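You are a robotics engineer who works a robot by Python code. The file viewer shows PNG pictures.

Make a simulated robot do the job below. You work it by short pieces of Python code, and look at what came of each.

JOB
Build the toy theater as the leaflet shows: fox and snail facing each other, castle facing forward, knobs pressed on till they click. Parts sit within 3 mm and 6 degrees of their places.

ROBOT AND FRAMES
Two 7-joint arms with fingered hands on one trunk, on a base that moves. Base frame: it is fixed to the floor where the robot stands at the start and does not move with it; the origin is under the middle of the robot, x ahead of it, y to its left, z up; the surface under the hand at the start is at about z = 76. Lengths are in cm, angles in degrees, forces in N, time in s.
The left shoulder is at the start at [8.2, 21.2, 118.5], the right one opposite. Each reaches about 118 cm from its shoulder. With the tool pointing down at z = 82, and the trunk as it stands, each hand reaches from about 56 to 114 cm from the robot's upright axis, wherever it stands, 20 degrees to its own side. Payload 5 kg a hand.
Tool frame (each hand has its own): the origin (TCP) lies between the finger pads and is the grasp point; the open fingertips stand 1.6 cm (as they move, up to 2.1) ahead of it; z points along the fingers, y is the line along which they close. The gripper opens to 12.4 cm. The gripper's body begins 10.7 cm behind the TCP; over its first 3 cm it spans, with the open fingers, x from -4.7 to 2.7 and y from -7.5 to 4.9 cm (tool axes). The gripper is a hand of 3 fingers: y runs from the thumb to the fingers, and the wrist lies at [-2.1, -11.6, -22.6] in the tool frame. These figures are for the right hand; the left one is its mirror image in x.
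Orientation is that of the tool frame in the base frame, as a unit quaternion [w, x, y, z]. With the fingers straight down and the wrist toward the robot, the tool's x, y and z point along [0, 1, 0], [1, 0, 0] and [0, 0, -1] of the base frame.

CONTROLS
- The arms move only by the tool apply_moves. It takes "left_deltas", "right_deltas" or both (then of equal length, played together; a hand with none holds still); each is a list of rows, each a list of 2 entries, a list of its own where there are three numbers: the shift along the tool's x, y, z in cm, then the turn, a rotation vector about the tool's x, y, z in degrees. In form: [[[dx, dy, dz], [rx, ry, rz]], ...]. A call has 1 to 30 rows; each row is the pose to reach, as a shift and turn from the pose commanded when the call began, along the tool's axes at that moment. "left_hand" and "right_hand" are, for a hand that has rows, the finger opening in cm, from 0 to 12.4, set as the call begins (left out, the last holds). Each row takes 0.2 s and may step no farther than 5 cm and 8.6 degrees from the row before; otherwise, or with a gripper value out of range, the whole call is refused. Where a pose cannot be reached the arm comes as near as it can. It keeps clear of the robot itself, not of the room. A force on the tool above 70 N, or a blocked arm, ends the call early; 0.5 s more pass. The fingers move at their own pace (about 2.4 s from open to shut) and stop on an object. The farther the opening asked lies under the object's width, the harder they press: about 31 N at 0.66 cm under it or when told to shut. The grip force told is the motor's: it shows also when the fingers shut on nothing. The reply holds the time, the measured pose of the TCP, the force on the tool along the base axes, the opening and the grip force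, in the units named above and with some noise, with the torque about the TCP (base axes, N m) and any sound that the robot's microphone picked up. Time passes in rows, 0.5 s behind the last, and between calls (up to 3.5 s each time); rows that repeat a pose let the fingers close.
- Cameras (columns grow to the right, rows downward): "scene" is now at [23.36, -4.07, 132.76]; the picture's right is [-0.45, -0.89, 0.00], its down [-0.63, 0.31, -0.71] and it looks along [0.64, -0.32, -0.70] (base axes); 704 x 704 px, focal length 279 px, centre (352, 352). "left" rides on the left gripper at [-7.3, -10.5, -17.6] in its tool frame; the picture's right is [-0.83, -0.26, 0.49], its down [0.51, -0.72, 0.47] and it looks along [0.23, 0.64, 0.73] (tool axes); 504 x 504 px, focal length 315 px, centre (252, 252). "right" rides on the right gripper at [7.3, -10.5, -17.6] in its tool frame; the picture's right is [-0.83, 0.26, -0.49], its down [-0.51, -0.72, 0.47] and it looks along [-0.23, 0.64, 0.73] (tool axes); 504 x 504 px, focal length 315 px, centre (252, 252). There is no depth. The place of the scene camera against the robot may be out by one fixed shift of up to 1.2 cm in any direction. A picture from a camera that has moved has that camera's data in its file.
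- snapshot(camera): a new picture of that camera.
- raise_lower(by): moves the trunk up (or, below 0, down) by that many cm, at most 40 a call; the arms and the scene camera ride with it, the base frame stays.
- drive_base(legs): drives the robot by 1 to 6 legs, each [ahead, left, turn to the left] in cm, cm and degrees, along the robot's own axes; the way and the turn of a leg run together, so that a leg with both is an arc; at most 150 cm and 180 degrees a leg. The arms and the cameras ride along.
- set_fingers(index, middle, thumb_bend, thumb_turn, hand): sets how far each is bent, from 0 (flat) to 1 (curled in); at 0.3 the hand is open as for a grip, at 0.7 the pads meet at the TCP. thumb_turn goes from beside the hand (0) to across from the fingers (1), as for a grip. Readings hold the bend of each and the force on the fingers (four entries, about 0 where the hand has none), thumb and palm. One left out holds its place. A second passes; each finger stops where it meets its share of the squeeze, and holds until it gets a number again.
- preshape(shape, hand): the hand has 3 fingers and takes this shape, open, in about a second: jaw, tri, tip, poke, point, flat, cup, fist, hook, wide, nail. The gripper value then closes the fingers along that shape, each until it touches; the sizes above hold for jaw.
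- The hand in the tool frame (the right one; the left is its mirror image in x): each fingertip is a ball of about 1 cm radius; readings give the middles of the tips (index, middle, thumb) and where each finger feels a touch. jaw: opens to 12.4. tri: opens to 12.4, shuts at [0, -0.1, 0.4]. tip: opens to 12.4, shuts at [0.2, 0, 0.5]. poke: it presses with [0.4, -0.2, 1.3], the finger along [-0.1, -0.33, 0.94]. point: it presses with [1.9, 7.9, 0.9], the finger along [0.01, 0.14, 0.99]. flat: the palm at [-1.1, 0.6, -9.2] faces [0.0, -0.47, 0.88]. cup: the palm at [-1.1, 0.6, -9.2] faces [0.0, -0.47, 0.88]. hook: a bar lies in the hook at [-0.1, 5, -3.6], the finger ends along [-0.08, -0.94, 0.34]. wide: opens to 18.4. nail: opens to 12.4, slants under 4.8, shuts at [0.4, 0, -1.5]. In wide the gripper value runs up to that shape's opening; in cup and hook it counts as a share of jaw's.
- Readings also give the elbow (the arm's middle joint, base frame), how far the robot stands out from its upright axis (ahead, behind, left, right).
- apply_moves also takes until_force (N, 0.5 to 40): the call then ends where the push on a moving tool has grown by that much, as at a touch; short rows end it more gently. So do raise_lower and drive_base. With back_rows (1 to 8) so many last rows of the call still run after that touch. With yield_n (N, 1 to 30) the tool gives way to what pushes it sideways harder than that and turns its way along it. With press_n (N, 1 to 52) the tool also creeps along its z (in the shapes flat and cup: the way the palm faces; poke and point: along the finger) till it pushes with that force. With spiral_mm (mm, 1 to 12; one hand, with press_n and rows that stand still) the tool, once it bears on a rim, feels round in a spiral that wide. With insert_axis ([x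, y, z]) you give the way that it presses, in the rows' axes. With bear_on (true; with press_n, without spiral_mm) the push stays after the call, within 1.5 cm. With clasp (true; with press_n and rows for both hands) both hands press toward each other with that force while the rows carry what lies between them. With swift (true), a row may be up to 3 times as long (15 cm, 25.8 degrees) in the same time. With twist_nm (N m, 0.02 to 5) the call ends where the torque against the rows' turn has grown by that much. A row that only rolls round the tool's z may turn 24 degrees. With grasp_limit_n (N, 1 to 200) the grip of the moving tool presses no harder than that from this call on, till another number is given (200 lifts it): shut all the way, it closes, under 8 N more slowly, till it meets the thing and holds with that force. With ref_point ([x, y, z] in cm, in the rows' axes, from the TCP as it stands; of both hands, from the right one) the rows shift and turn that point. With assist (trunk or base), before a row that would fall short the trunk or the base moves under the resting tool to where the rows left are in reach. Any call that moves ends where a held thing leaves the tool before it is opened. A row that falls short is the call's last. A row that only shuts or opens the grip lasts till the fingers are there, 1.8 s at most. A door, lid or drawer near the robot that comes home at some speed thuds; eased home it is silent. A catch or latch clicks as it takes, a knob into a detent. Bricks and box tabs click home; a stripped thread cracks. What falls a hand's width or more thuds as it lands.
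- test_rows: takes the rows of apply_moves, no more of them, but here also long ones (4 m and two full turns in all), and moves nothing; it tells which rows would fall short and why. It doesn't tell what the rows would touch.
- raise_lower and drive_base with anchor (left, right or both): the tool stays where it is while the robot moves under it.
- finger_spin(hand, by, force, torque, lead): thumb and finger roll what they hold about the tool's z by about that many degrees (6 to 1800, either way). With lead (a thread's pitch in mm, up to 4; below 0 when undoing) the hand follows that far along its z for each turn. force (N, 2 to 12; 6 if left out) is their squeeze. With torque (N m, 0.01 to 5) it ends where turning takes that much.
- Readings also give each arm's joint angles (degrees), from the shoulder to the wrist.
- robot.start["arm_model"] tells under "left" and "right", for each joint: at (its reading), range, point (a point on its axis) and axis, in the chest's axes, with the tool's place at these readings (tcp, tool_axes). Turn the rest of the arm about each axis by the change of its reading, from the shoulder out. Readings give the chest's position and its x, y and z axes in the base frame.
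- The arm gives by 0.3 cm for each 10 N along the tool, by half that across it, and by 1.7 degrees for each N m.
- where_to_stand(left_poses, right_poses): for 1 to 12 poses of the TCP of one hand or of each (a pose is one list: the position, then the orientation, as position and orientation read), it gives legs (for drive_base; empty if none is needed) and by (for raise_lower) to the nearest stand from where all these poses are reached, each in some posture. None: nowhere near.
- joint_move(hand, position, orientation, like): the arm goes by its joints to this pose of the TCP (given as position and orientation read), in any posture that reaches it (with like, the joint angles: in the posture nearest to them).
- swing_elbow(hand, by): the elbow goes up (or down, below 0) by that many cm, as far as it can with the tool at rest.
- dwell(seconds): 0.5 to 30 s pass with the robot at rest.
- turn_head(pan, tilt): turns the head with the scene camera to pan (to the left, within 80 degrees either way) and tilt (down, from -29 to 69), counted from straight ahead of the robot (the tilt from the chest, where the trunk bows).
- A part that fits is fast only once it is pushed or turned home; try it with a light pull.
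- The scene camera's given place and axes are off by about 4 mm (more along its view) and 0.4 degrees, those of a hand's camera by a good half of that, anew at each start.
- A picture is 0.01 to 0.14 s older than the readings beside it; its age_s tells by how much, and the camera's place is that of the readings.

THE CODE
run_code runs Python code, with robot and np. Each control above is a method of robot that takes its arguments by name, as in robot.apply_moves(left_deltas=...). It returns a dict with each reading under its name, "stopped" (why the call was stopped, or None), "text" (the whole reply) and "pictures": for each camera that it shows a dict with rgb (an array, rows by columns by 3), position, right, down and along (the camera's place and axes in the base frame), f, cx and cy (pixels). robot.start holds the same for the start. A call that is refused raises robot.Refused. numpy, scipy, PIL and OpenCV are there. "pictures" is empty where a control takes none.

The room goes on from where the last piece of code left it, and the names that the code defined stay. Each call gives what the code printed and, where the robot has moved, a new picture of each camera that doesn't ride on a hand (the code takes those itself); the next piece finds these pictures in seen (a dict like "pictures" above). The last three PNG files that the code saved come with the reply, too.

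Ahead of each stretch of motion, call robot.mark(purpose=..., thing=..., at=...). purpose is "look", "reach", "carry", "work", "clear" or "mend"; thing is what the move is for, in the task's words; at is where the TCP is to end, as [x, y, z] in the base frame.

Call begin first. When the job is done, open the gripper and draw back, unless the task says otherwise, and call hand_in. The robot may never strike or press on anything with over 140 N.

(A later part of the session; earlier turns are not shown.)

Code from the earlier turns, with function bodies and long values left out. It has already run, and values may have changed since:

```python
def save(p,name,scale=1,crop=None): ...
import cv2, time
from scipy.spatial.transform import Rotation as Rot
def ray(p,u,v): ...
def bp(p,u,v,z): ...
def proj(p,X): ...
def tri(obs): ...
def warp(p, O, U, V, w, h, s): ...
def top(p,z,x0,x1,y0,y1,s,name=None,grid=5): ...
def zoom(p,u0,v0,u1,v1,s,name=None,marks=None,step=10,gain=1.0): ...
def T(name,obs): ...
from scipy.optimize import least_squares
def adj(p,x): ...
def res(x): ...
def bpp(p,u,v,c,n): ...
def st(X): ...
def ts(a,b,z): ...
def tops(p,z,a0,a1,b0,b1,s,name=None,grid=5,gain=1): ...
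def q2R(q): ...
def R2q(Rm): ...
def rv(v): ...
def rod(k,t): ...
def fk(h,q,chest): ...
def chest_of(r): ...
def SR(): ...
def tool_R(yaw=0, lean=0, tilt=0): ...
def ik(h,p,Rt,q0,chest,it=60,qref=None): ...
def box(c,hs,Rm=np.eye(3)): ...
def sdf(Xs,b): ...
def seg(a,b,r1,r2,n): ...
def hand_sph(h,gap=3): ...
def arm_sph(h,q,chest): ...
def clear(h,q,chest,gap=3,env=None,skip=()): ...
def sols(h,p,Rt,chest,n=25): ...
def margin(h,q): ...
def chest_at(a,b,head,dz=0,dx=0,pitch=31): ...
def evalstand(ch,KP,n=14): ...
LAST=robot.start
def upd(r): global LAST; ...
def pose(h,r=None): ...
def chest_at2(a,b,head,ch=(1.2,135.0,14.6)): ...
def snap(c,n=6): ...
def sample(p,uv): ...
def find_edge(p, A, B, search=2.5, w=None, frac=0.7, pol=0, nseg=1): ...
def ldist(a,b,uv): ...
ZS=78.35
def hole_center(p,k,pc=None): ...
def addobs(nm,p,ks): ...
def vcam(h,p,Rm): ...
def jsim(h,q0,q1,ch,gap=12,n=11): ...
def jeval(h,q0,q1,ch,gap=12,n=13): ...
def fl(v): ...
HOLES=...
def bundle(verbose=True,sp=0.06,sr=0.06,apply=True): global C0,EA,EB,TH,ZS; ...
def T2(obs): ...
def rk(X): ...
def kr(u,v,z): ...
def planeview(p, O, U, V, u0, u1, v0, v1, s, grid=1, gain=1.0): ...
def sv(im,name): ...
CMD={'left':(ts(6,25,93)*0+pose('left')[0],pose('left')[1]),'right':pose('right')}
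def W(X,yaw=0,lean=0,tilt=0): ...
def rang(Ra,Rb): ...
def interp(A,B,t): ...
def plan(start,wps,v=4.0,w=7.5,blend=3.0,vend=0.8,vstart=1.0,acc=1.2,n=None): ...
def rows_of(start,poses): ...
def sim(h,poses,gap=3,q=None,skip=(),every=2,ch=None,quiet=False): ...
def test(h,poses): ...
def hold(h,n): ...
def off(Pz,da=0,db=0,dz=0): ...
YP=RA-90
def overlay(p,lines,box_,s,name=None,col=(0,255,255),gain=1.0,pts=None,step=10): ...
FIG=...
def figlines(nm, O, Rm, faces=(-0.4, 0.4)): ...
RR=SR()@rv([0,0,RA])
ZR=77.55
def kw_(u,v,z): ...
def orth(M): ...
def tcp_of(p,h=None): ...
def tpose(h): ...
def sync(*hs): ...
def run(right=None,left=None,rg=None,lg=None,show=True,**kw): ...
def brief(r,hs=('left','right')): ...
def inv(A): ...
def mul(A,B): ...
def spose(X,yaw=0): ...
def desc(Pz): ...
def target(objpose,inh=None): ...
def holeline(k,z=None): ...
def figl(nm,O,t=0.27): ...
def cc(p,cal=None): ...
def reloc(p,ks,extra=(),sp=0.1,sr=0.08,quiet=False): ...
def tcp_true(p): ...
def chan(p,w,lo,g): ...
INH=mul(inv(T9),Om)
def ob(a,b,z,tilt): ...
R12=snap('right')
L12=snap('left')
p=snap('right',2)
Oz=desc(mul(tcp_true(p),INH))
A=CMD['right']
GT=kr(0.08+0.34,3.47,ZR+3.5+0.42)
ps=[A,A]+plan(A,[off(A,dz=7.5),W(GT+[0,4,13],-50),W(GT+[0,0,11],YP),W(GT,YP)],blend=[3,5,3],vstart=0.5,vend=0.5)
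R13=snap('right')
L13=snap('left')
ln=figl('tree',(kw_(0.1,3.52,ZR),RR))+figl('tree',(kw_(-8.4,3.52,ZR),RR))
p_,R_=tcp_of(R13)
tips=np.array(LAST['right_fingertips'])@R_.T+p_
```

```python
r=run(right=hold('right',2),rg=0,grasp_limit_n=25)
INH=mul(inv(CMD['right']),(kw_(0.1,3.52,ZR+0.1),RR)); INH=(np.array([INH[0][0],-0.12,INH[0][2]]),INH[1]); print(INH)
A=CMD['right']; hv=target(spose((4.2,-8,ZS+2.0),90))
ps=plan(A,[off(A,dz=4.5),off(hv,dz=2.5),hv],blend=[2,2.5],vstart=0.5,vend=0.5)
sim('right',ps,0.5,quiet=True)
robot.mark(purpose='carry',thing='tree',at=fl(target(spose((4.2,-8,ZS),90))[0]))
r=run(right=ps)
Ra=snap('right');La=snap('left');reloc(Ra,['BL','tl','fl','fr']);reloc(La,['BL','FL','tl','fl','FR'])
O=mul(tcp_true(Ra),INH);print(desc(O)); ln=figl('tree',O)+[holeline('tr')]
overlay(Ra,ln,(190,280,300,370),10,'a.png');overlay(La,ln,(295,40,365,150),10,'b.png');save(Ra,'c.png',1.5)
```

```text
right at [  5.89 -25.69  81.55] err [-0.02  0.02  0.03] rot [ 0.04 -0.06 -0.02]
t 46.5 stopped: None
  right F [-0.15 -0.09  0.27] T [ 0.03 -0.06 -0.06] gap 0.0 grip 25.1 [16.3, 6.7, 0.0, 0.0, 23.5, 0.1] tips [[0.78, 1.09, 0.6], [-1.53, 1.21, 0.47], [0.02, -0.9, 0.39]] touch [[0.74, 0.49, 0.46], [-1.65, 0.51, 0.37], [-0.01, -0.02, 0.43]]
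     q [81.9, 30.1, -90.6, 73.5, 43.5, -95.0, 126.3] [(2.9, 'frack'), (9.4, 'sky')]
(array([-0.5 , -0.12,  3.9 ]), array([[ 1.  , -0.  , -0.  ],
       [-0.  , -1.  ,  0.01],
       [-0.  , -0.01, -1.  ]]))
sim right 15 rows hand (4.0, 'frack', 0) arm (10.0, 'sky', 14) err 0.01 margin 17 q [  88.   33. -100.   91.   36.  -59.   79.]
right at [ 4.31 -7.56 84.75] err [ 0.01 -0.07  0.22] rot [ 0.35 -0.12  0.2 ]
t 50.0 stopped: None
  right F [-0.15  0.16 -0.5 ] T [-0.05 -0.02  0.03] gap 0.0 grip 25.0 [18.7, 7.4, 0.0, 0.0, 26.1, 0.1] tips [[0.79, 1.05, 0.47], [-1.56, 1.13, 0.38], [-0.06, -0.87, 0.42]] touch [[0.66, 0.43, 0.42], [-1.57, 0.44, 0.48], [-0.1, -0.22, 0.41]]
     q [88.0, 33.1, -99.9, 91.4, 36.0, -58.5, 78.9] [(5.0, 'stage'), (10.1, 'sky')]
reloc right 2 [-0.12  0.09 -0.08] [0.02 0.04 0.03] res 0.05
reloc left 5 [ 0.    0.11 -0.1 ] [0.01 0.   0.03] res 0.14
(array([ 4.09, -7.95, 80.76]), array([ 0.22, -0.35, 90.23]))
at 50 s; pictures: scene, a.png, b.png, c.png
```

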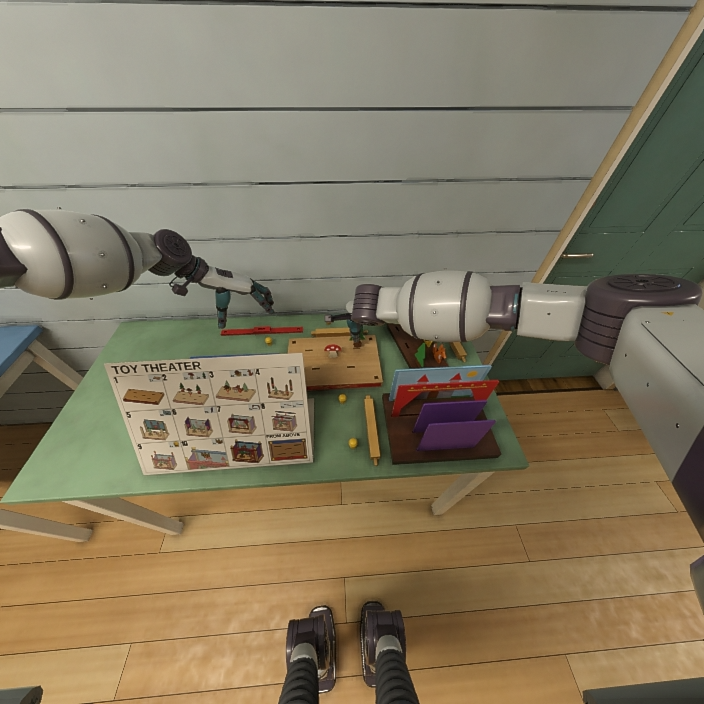

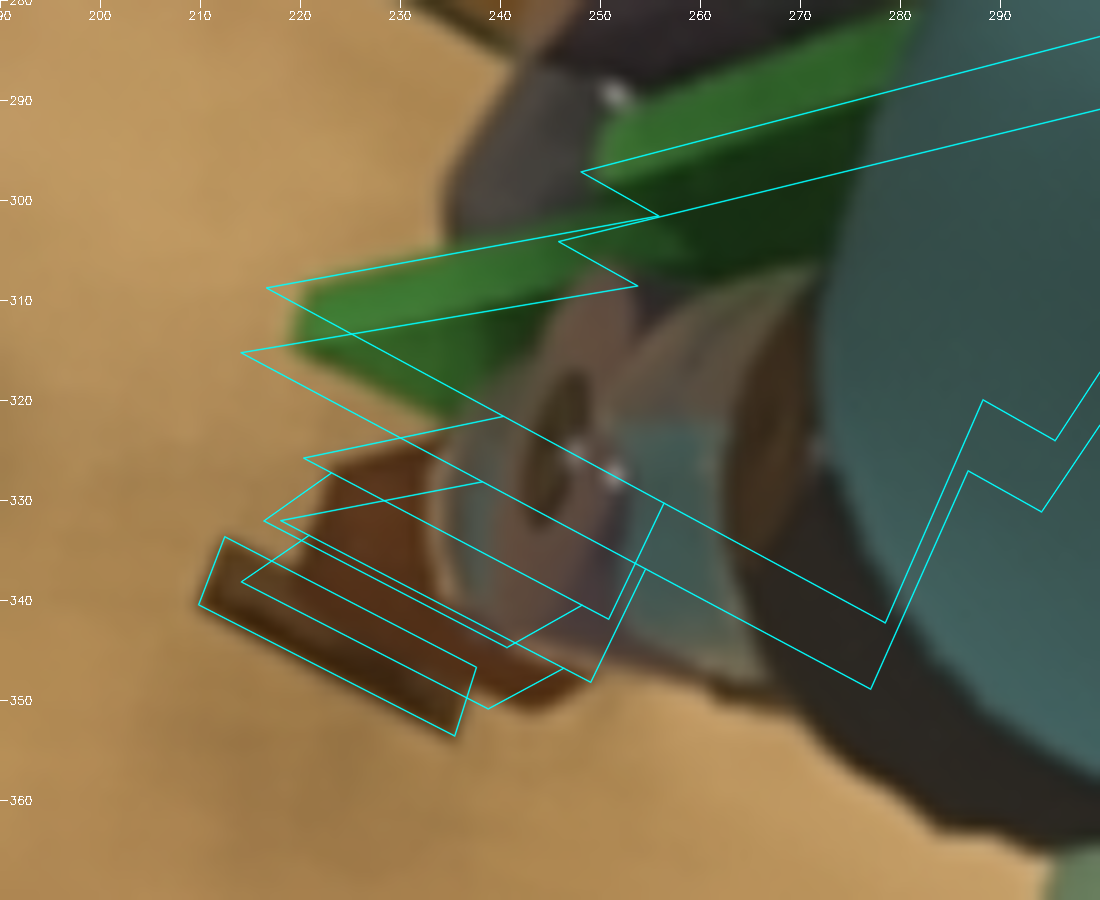

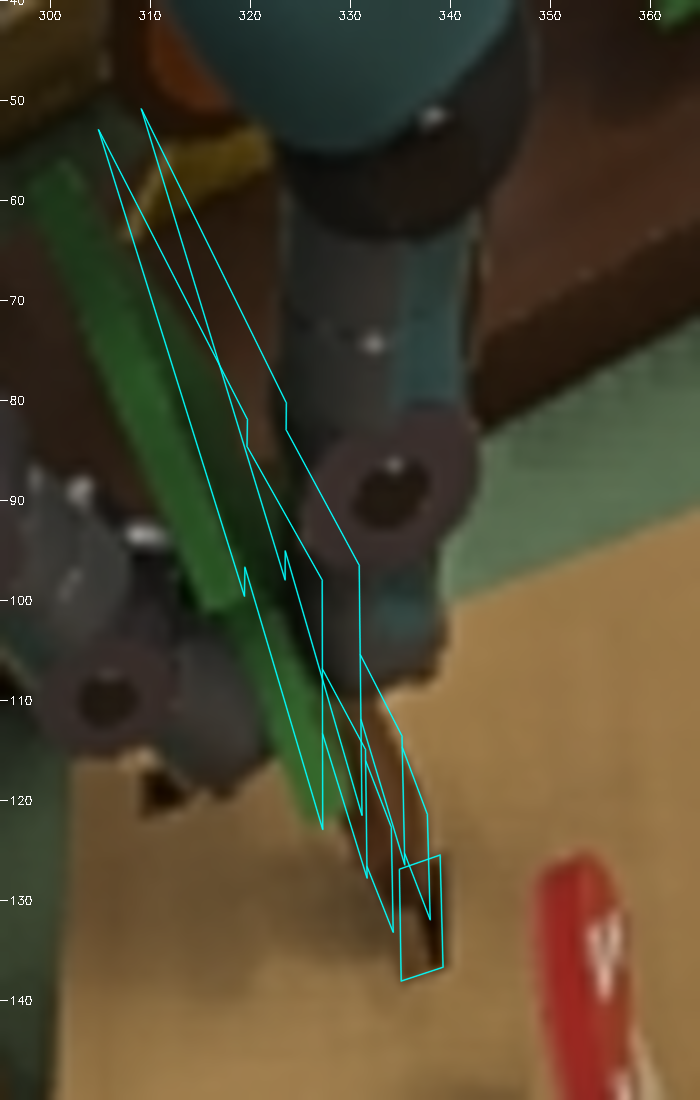

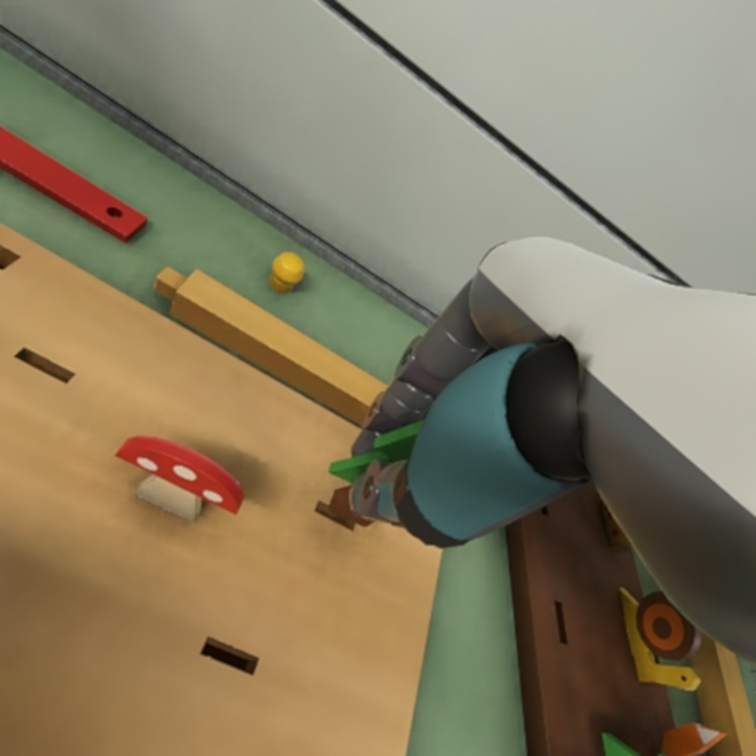

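```python
def dpose(O,x): return (O[0]+O[1]@x[:3],O[1]@rv(x[3:6]))
def fitpts(O,obs,sp=0.4,sr=4):
    pcs={id(p):cc(p) for p,_,_ in obs}
    def res(x):
        Q=dpose(O,x); return np.r_[np.ravel([(proj(pcs[id(p)],Q[0]+Q[1]@np.array(X,float))-uv)/0.5 for p,X,uv in obs]),x/[sp,sp,sp,sr,sr,sr]]
    so=least_squares(res,np.zeros(6)); print('pts res',np.round(so.fun[:-6]*0.5,1)); return dpose(O,so.x)
def prism(poly,y0,y1,M=np.eye(3),t=(0,0,0)):
    P_=np.array(poly,float)
    if np.allclose(P_[0],P_[-1]): P_=P_[:-1]
    ar=np.sum(P_[:,0]*np.roll(P_[:,1],-1)-np.roll(P_[:,0],-1)*P_[:,1])
    if ar<0: P_=P_[::-1]
    e=np.roll(P_,-1,0)-P_; nn=np.c_[e[:,1],np.zeros(len(e)),-e[:,0]]; nn/=np.linalg.norm(nn,axis=1)[:,None]
    M=np.array(M,float); V0=np.c_[P_[:,0],np.full(len(P_),y0),P_[:,1]]@M.T+t; V1=np.c_[P_[:,0],np.full(len(P_),y1),P_[:,1]]@M.T+t
    return dict(V0=V0,V1=V1,N=nn@M.T,ny=M[:,1])
def sil_edges(pr,cam):
    V0,V1,N=pr['V0'],pr['V1'],pr['N']; n=len(V0); vis=np.einsum('ij,ij->i',N,cam-V0)>0; v0=(cam-V0[0])@pr['ny']<0; v1=(cam-V1[0])@pr['ny']>0; E=[];I=[]
    for i in range(n):
        j=(i+1)%n
        for cond,both,ed in ((vis[i]!=v0,vis[i] and v0,(V0[i],V0[j])),(vis[i]!=v1,vis[i] and v1,(V1[i],V1[j])),(vis[i]!=vis[j],vis[i] and vis[j],(V0[j],V1[j]))):
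            if cond: E.append(ed)
            elif both: I.append(ed)
    return E,I
def mask_of(model,O,pc,S=4):
    m=np.zeros((504*S,504*S),np.uint8) if pc['cx']<300 else np.zeros((704*S,704*S),np.uint8)
    for pr in model:
        a=(proj(pc,O[0]+pr['V0']@O[1].T)*S-0.5);b=(proj(pc,O[0]+pr['V1']@O[1].T)*S-0.5); n=len(a)
        for poly in [a,b]+[np.array([a[i],a[(i+1)%n],b[(i+1)%n],b[i]]) for i in range(n)]: cv2.fillPoly(m,[np.round(np.clip(poly,-1e4,1e4)*16).astype(np.int32)],1,cv2.LINE_8,4)
    return m
def hsv(c): return cv2.cvtColor(np.clip(np.array(c,np.float32).reshape(1,1,3),0,255)/255,cv2.COLOR_RGB2HSV)[0,0]
def isfinger(c):
    h,s,v=hsv(c); return (s<0.33 and v<0.5) or (150<h<215 and s>0.2 and v<0.55) or v<0.09
def collect(p,model,O,search,okf,ds=3.0,gmin=5):
    pc=cc(p); cam=O[1].T@(pc['position']-O[0]); m=mask_of(model,O,pc); out=[]; Wd=p['rgb'].shape[0]
    def inm(uv): return m[int(np.clip(uv[1]*4,0,Wd*4-1)),int(np.clip(uv[0]*4,0,Wd*4-1))]
    for pr in model:
        for A,B in sil_edges(pr,cam)[0]:
            a,b=proj(pc,O[0]+O[1]@A),proj(pc,O[0]+O[1]@B); L=np.linalg.norm(b-a)
            if L<3.5 or L>2000: continue
            t=(b-a)/L; nr=np.array([-t[1],t[0]]); n=max(1,int((L-2)/ds))
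            for s in (1+(np.arange(n)+0.5)*(L-2)/n):
                c=a+t*s
                if c.min()<4 or c.max()>Wd-4: continue
                i1,i2=inm(c+nr*1.0),inm(c-nr*1.0)
                if i1==i2: continue
                no=nr if i2 else -nr
                if inm(c+no*2.5): continue
                o=find_edge(p,c-t*1.2,c+t*1.2,search,frac=1.0)
                if not o or o[0][1]<gmin: continue
                uv=o[0][0]; ci,co=sample(p,np.array([uv-no*1.6,uv+no*1.8]))
                if okf(ci,co): out.append((p,A,B,uv,min(1,o[0][1]/15)))
    return out
def fitedges(views,model,O,okf=None,sp=0.3,sr=3,searches=(3,2,1.3),extra=None,quiet=False):
    okf=okf or (lambda ci,co: not isfinger(ci) and not isfinger(co)); O0=O; x=np.zeros(6); pcs={id(p):cc(p) for p in views}
    for s in searches:
        ob=sum([collect(p,model,dpose(O0,x),s,okf) for p in views],[])
        G=[(pcs[id(p)],np.array([o[1] for o in ob if o[0] is p]),np.array([o[2] for o in ob if o[0] is p]),np.array([o[3] for o in ob if o[0] is p]),np.array([o[4] for o in ob if o[0] is p])) for p in views if any(o[0] is p for o in ob)]
        def res(x):
            Q=dpose(O0,x); r=[ldist(proj(pc,Q[0]+A@Q[1].T),proj(pc,Q[0]+B@Q[1].T),uv)*w/0.4 for pc,A,B,uv,w in G]
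            r=[np.sign(v)*np.sqrt(2*np.log1p(v*v/2)) for v in r]
            return np.concatenate(r+[x/(np.r_[np.ones(3)*sp,np.ones(3)*sr])]+([extra(Q)] if extra else []))
        so=least_squares(res,x); x=so.x
    cov=np.sqrt(np.diag(np.linalg.inv(so.jac.T@so.jac))); Q=dpose(O0,x)
    if not quiet: print('fit n',[len(g[3]) for g in G],'rms px',round(0.4*np.std(so.fun[:sum(len(g[3]) for g in G)]),2),'moved',x,'sd',cov)
    return Q,ob
def show(p,model,O,box_=None,s=None,ob=(),lines=(),gain=1.0,size=900,pad=10,step=10):
    pc=cc(p); cam=O[1].T@(pc['position']-O[0]); ln=[[O[0]+O[1]@A,O[0]+O[1]@B] for pr in model for A,B in sum(sil_edges(pr,cam),[])]
    if box_ is None:
        uv=proj(pc,np.array(ln).reshape(-1,3)); Wd=p['rgb'].shape[0]; lo=np.clip(uv.min(0)-pad,0,Wd-20).astype(int);hi=np.clip(uv.max(0)+pad,20,Wd).astype(int); box_=(lo[0],lo[1],hi[0],hi[1])
    s=s or max(1,int(size/max(box_[2]-box_[0],box_[3]-box_[1])))
    im=overlay(p,ln+list(lines),box_,s,gain=gain,step=step)
    for o in ob:
        if o[0] is p: cv2.circle(im,tuple(np.round((o[3]-box_[:2])*s-0.5).astype(int).tolist()),2,(255,0,255),-1)
    return im
def side(ims,name):
    H=max(i.shape[0] for i in ims); sv(np.hstack([np.pad(i,((0,H-i.shape[0]),(0,6),(0,0))) for i in ims]),name)
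TT=0.275
def figmodel(nm): return [prism(Pl,-TT,TT) for Pl in FIG[nm]+FIG['tab']]
FIG['tree']=[np.array([[0,10.5],[1.98,5.2],[1.3,5.2],[2.7,2.0],[-2.7,2.0],[-1.3,5.2],[-1.98,5.2]]),np.array([[-0.7,2],[-1.4,0],[1.4,0],[0.7,2]])]
reloc(Ra,['tl','tr','fr'])
O1=fitpts(O,[(Ra,(2.7,TT,2),(218.7,315.3)),(Ra,(2.7,-TT,2),(220.8,309.2)),(Ra,(1.98,TT,5.2),(248.7,297.6)),(Ra,(1.98,-TT,5.2),(250.5,290.5)),(Ra,(-1.15,TT,-1.25),(243.3,351.7)),(La,(0,-TT,10.5),(297.5,57.5)),(La,(0,TT,10.5),(302.3,55.7)),(La,(1.98,-TT,5.2),(315.2,101.2)),(La,(2.7,-TT,2),(325,123.3))])
def sdesc(O,yaw=90): return st(O[0]),np.degrees(Rot.from_matrix(SR().T@O[1]@rv([0,0,-yaw])).as_rotvec())
print(sdesc(O1))
def oktree(ci,co):
    h,s,v=hsv(ci); ho,so_,vo=hsv(co)
    return (85<h<135 and s>0.4 and not(85<ho<135 and so_>0.4)) or (10<h<32 and s>0.55 and v<0.42 and vo>0.45 and so_>0.35)
M_=figmodel('tree'); O2,ob=fitedges([Ra,La],M_,O1,oktree); print(sdesc(O2),'tab',st(O2[0]+O2[1]@[0,0,-1.25]))
side([show(Ra,M_,O2,(205,275,290,360),10,ob),show(La,M_,O2,None,10,ob,gain=1.3)],'a.png')
```

```text
reloc right 2 [-0.12  0.09 -0.08] [0.02 0.04 0.03] res 0.05
pts res [-0.3 -1.  -0.2 -1.2 -0.1  0.7 -0.1  1.2  0.6  0.3 -0.3  0.1 -1.  -0.5  0.5  0.5  0.5 -0.2]
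(array([ 4.27, -8.32, 80.74]), array([-1.87,  4.49,  1.1 ]))
fit n [29, 38] rms px 0.33 moved [ 0.    0.02  0.03  0.28 -0.15  0.96] sd [0.03 0.02 0.03 0.19 0.29 0.4 ]
(array([ 4.25, -8.31, 80.77]), array([-1.69,  4.78,  2.05])) tab [ 4.14 -8.35 79.52]
at 50 s; pictures: a.png
```

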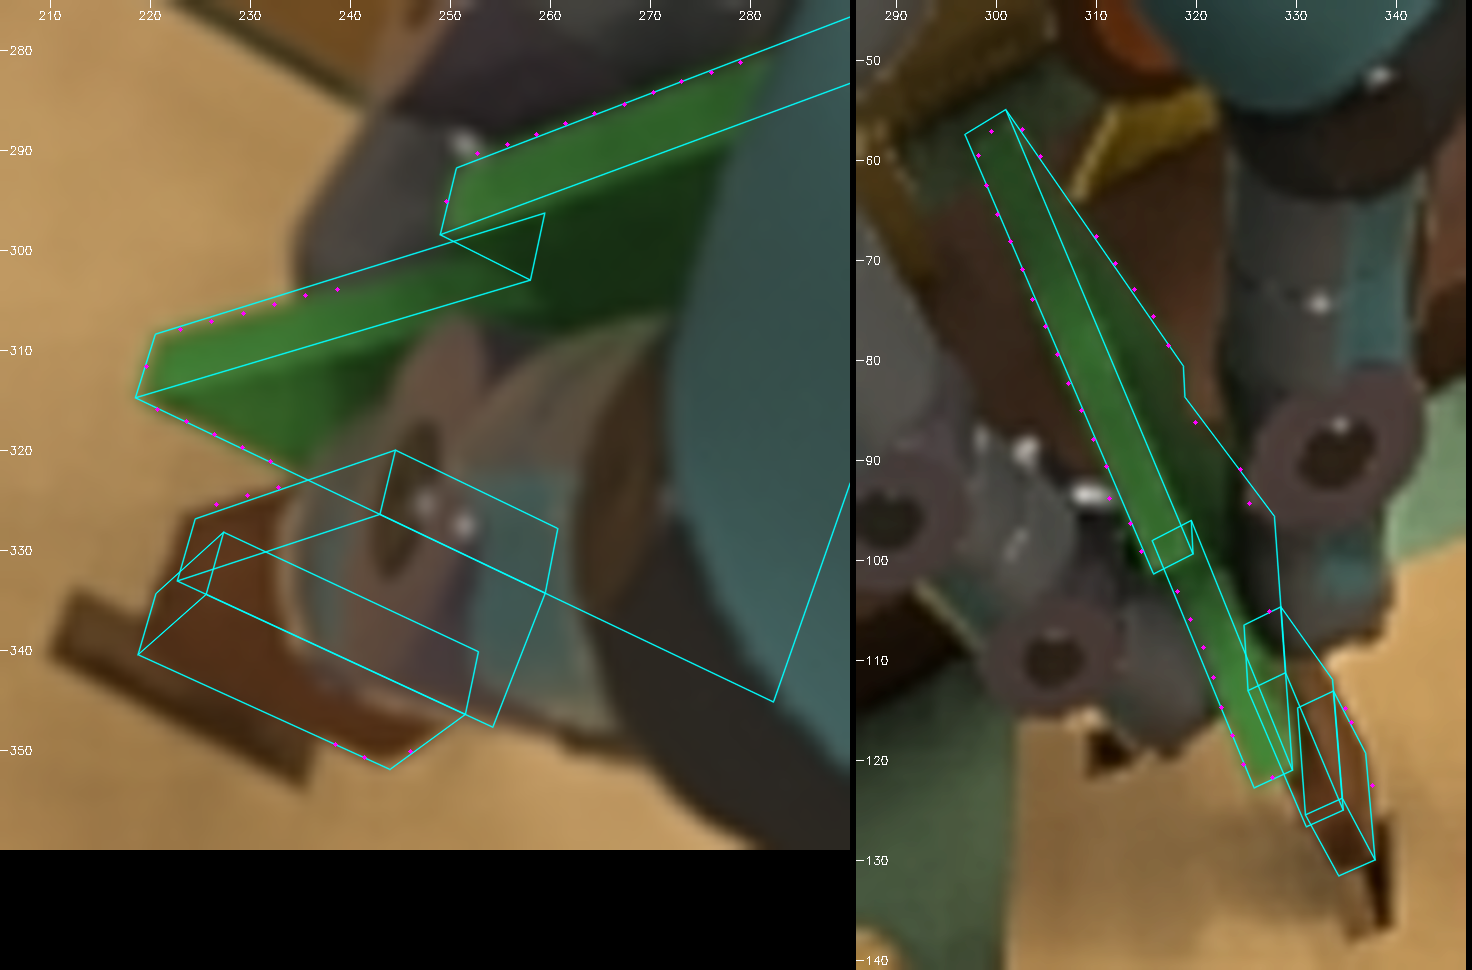

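```python
FIG['tree']=[np.array([[0,10.45],[1.98,5.2],[1.2,5.2],[2.7,2.0],[-2.7,2.0],[-1.2,5.2],[-1.98,5.2]]),np.array([[-0.7,2],[-1.52,0],[1.52,0],[0.7,2]])]
M_=figmodel('tree')
def setobj(p,O,h='right'):
    global INH
    Tt=tcp_true(p); INH=mul(inv(Tt),O); CMD[h]=Tt
def look(model,okf,hr,hl,yaw=90,boxr=(200,275,290,365),boxl=None,img='a.png',lines=(),O=None,**kw):
    global Ra,La
    Ra=snap('right');La=snap('left');reloc(Ra,hr);reloc(La,hl)
    O=O or mul(tcp_true(Ra),INH); print('expected',sdesc(O,yaw))
    O2,ob=fitedges([Ra,La],model,O,okf,**kw); print('measured',sdesc(O2,yaw),'tab',st(O2[0]+O2[1]@[0,0,-1.25]))
    if img: side([show(Ra,model,O2,boxr,8,ob,lines,gain=1.1),show(La,model,O2,boxl,7,ob,lines,gain=1.3)],img)
    return O2
setobj(Ra,O2)
r=run(right=plan(CMD['right'],[target(spose((4.2,-8,ZS+1.6),90))],v=1,w=2.5,vend=0.2,vstart=0.4,n=4))
HL=['BL','FL','tl','fl','FR']
O2=look(M_,oktree,['tl','fr'],HL,lines=[holeline('tr')])
```

```text
right at [ 3.85 -7.23 84.13] err [0.01 0.03 0.  ] rot [-0.14  0.24  0.07]
t 51.3 stopped: None
  right F [-1.08 -0.94 -0.2 ] T [-0.03  0.01 -0.02] gap 0.0 grip 25.2 [14.0, 9.3, 0.1, 0.0, 23.3, 0.0] tips [[1.07, 0.76, 0.52], [-1.46, 1.4, 0.63], [-0.43, -0.97, 0.3]] touch [[0.95, 0.17, 0.29], [-1.58, 0.68, 0.53], [-0.3, -0.18, 0.42]]
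     q [85.4, 34.1, -99.1, 93.8, 27.6, -59.0, 85.7] [(4.2, 'stage'), (7.6, 'sky')]
reloc right 2 [-0.09 -0.03 -0.09] [-0.03  0.04  0.06] res 0.09
reloc left 5 [ 0.    0.12 -0.09] [0.02 0.   0.02] res 0.16
expected (array([ 4.1 , -8.01, 80.13]), array([-0.17,  0.28,  0.13]))
fit n [20, 42] rms px 0.34 moved [ 0.07 -0.13 -0.27 -1.29 -1.78  8.73] sd [0.02 0.02 0.04 0.17 0.32 0.44]
measured (array([ 4.23, -7.94, 79.86]), array([ 1.63, -1.  ,  8.85])) tab [ 4.24 -7.9  78.61]
at 51 s; pictures: scene, a.png
```

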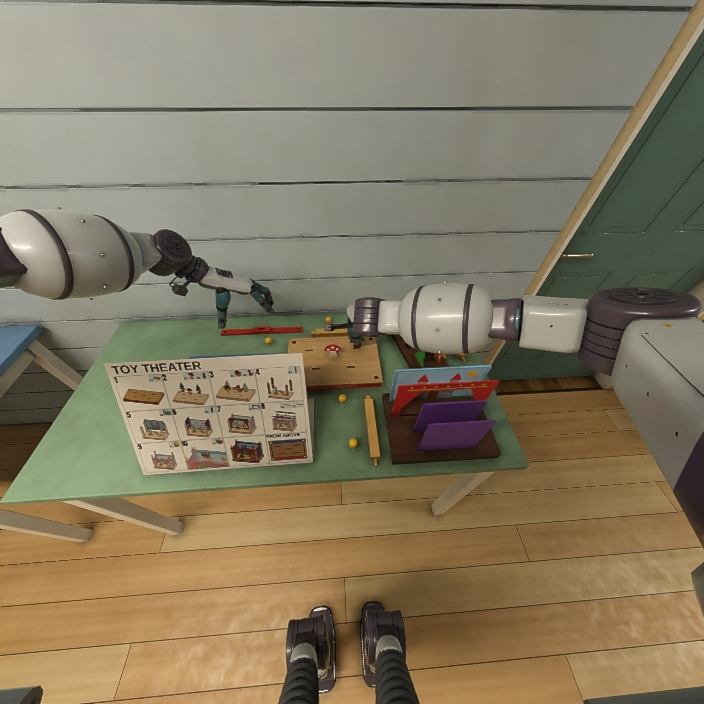

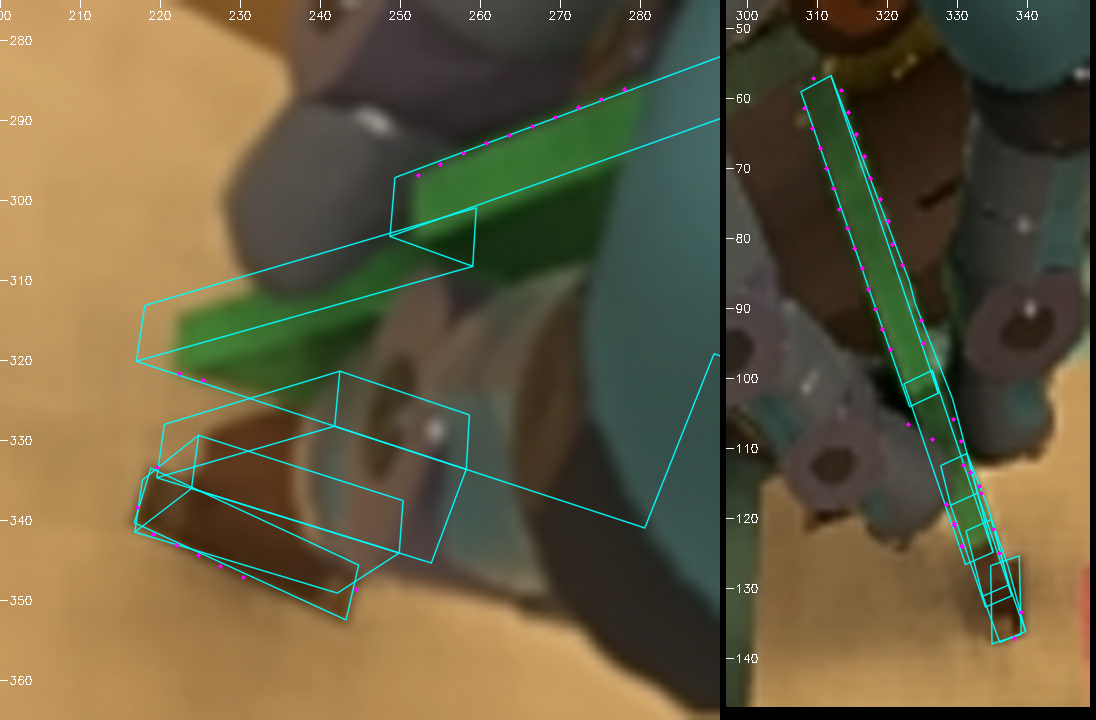

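```python
Ra=snap('right');La=snap('left');reloc(Ra,['tl','fr']);reloc(La,HL)
side([zoom(Ra,200,270,300,365,10,gain=1.3),zoom(La,295,45,355,145,9,gain=1.5)],'a.png')
print(desc(tcp_true(Ra)))
```

```text
reloc right 2 [-0.09 -0.03 -0.09] [-0.03  0.04  0.06] res 0.09
reloc left 5 [ 0.    0.12 -0.09] [0.02 0.   0.02] res 0.16
(array([ 3.75, -7.26, 84.03]), array([127.47, 123.64,   7.28]))
at 51 s; pictures: a.png
```

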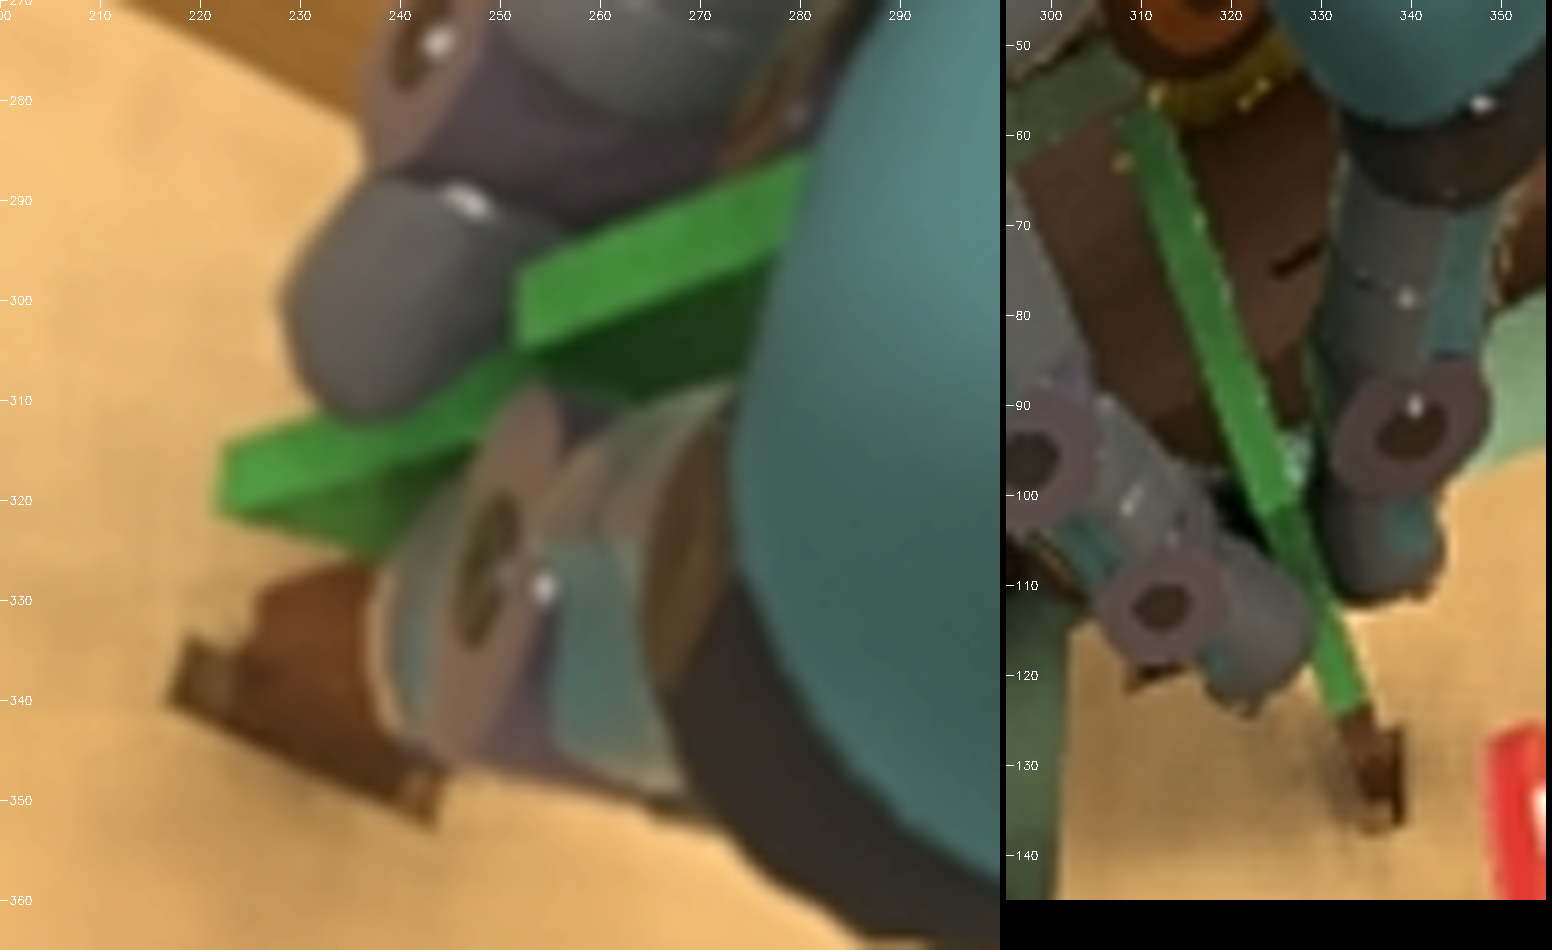

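```python
O1=fitpts(O2,[(Ra,(2.7,TT,2),(221.3,321.4)),(Ra,(2.7,-TT,2),(222.3,314.2)),(Ra,(1.98,TT,5.2),(251.8,304.8)),(Ra,(1.98,-TT,5.2),(251.8,297)),(Ra,(1.52,-TT,0),(225.8,329.2)),(La,(0,-TT,10.45),(307.5,58.5)),(La,(0,TT,10.45),(312,56.7)),(La,(1.98,-TT,5.2),(322.3,102.7)),(La,(1.98,TT,5.2),(326.7,101)),(La,(2.7,-TT,2),(331,124.6)),(La,(2.7,TT,2),(335.3,123))],sp=1,sr=10)
print(sdesc(O1))
okg=lambda ci,co: (85<hsv(ci)[0]<135 and hsv(ci)[1]>0.4 and not(85<hsv(co)[0]<135 and hsv(co)[1]>0.4))
O2,ob=fitedges([Ra,La],M_,O1,okg,sp=0.1,sr=1.5,searches=(1.5,1.2)); print(sdesc(O2),'tab',st(O2[0]+O2[1]@[0,0,-1.25]))
side([show(Ra,M_,O2,(205,275,290,360),10,ob,gain=1.3),show(La,M_,O2,None,9,ob,gain=1.3)],'a.png')
Q=mul(inv(O2),tcp_true(Ra)); print('tips in tree frame',np.array(LAST['right_fingertips'])@Q[1].T+Q[0])
```

```text
pts res [ 0.  -0.1 -0.   0.2 -0.4 -0.1  0.1  0.4  0.1  0.  -0.3 -0.2 -0.5 -0.7  0.6  0.3  0.3  0.  -0.2  0.4 -0.5  0.2]
(array([ 4.27, -8.35, 80.04]), array([-1.31, -1.04,  8.9 ]))
fit n [21, 41] rms px 0.25 moved [-0.03 -0.02  0.04 -0.32  0.73  0.26] sd [0.03 0.02 0.03 0.16 0.36 0.39]
(array([ 4.3 , -8.38, 80.08]), array([-2.02, -1.41,  9.15])) tab [ 4.33 -8.42 78.83]
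tips in tree frame [[ 1.98 -0.71  3.58]
 [-0.62 -0.87  3.35]
 [ 0.83  1.28  3.61]]
at 51 s; pictures: a.png
```

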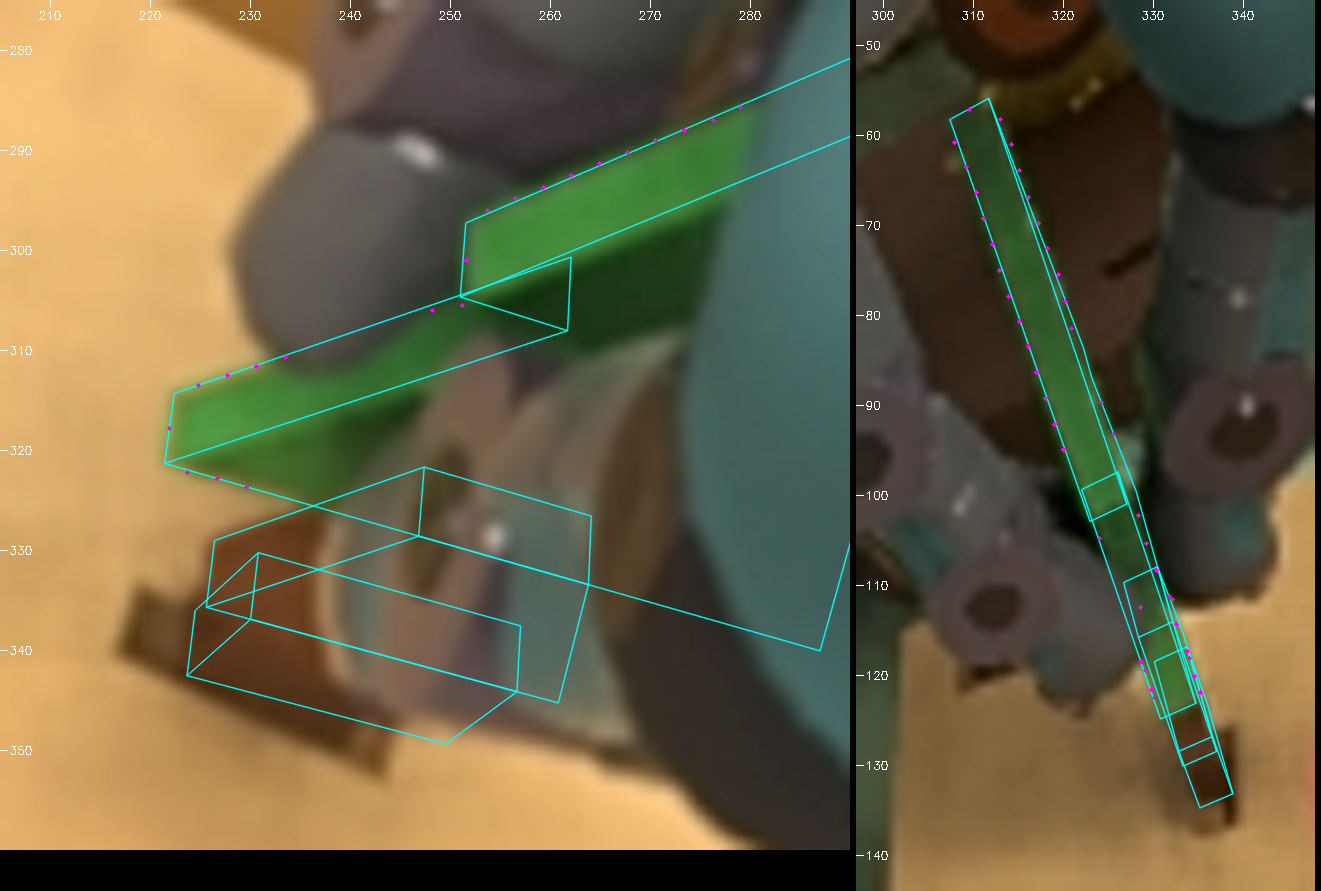

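```python
setobj(Ra,O2)
r=run(right=plan(CMD['right'],[target(spose((4.2,-8,ZS+1.75),90))],v=1,w=3,vend=0.3,vstart=0.5,n=4),grasp_limit_n=10)
O2=look(M_,okg,['tl','fr'],HL,lines=[holeline('tr')],sp=0.4,sr=5,searches=(4,3,2,1.3))
```

```text
right at [ 4.08 -6.91 84.32] err [ 0.16  0.03 -0.05] rot [-0.09 -0.25 -0.27]
t 52.6 stopped: None
  right F [ 1.16 -0.39 -0.1 ] T [0.01 0.05 0.03] gap 0.0 grip 9.9 [8.2, 2.5, 0.0, 0.1, 10.8, 0.0] tips [[0.74, 0.99, 0.48], [-1.48, 1.17, 0.57], [0.07, -0.96, 0.44]] touch [[0.81, 0.31, 0.56], [-1.56, 0.37, 0.5], [0.22, -0.35, 0.34]]
     q [84.8, 32.4, -97.5, 93.0, 28.7, -65.4, 92.8] [(4.4, 'stage'), (8.7, 'leaflet')]
Traceback (most recent call last):
  File "code47", line 4, in <module>
    O2=look(M_,okg,['tl','fr'],HL,lines=[holeline('tr')],sp=0.4,sr=5,searches=(4,3,2,1.3))
  File "code44", line 9, in look
    Ra=snap('right');La=snap('left');reloc(Ra,hr);reloc(La,hl)
                                     ~~~~~^^^^^^^
  File "code33", line 12, in reloc
    if not quiet: print('reloc',p['cam'],len(o),SR().T@so.x[:3],SR().T@so.x[3:],'res',np.round(np.abs(so.fun[:-6]).max()*0.2,2))
                                                                                               ~~~~~~~~~~~~~~~~~~~~~~~^^
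ValueError: zero-size array to reduction operation maximum which has no identity
at 53 s; pictures: scene
```

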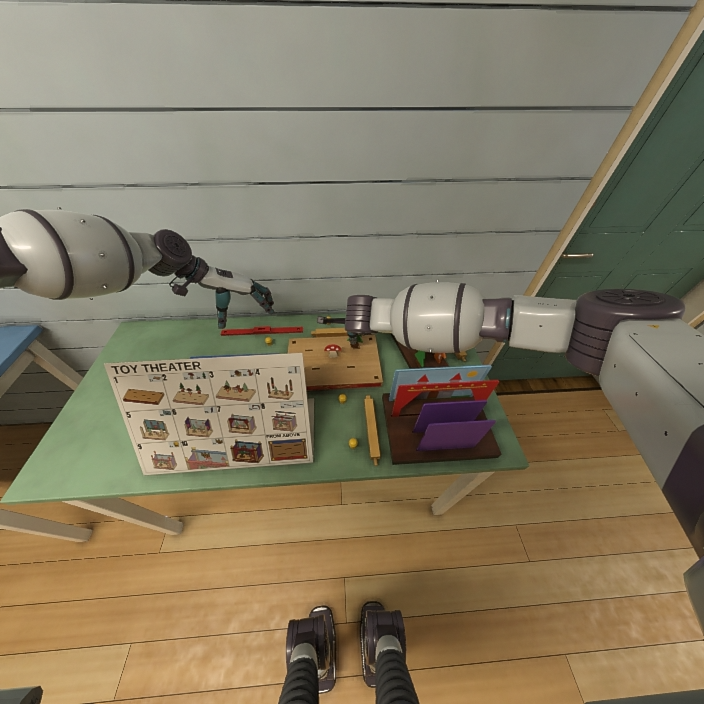

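```python
Ra=snap('right');La=snap('left');reloc(La,HL)
print([(k,np.round(proj(cc(Ra),ts(*HOLES[k][:2],ZS))),hole_center(Ra,k)) for k in ('tl','fr','fl','BL')])
side([zoom(Ra,200,270,300,365,10,gain=1.3),zoom(La,295,45,355,145,9,gain=1.5)],'a.png');save(Ra,'b.png',1.5)
```

```text
reloc left 5 [ 0.01  0.14 -0.07] [0.01 0.   0.01] res 0.14
[('tl', array([ 13., 290.]), None), ('fr', array([189., 456.]), None), ('fl', array([-15., 429.]), None), ('BL', array([-41., 218.]), None)]
at 53 s; pictures: a.png, b.png
```

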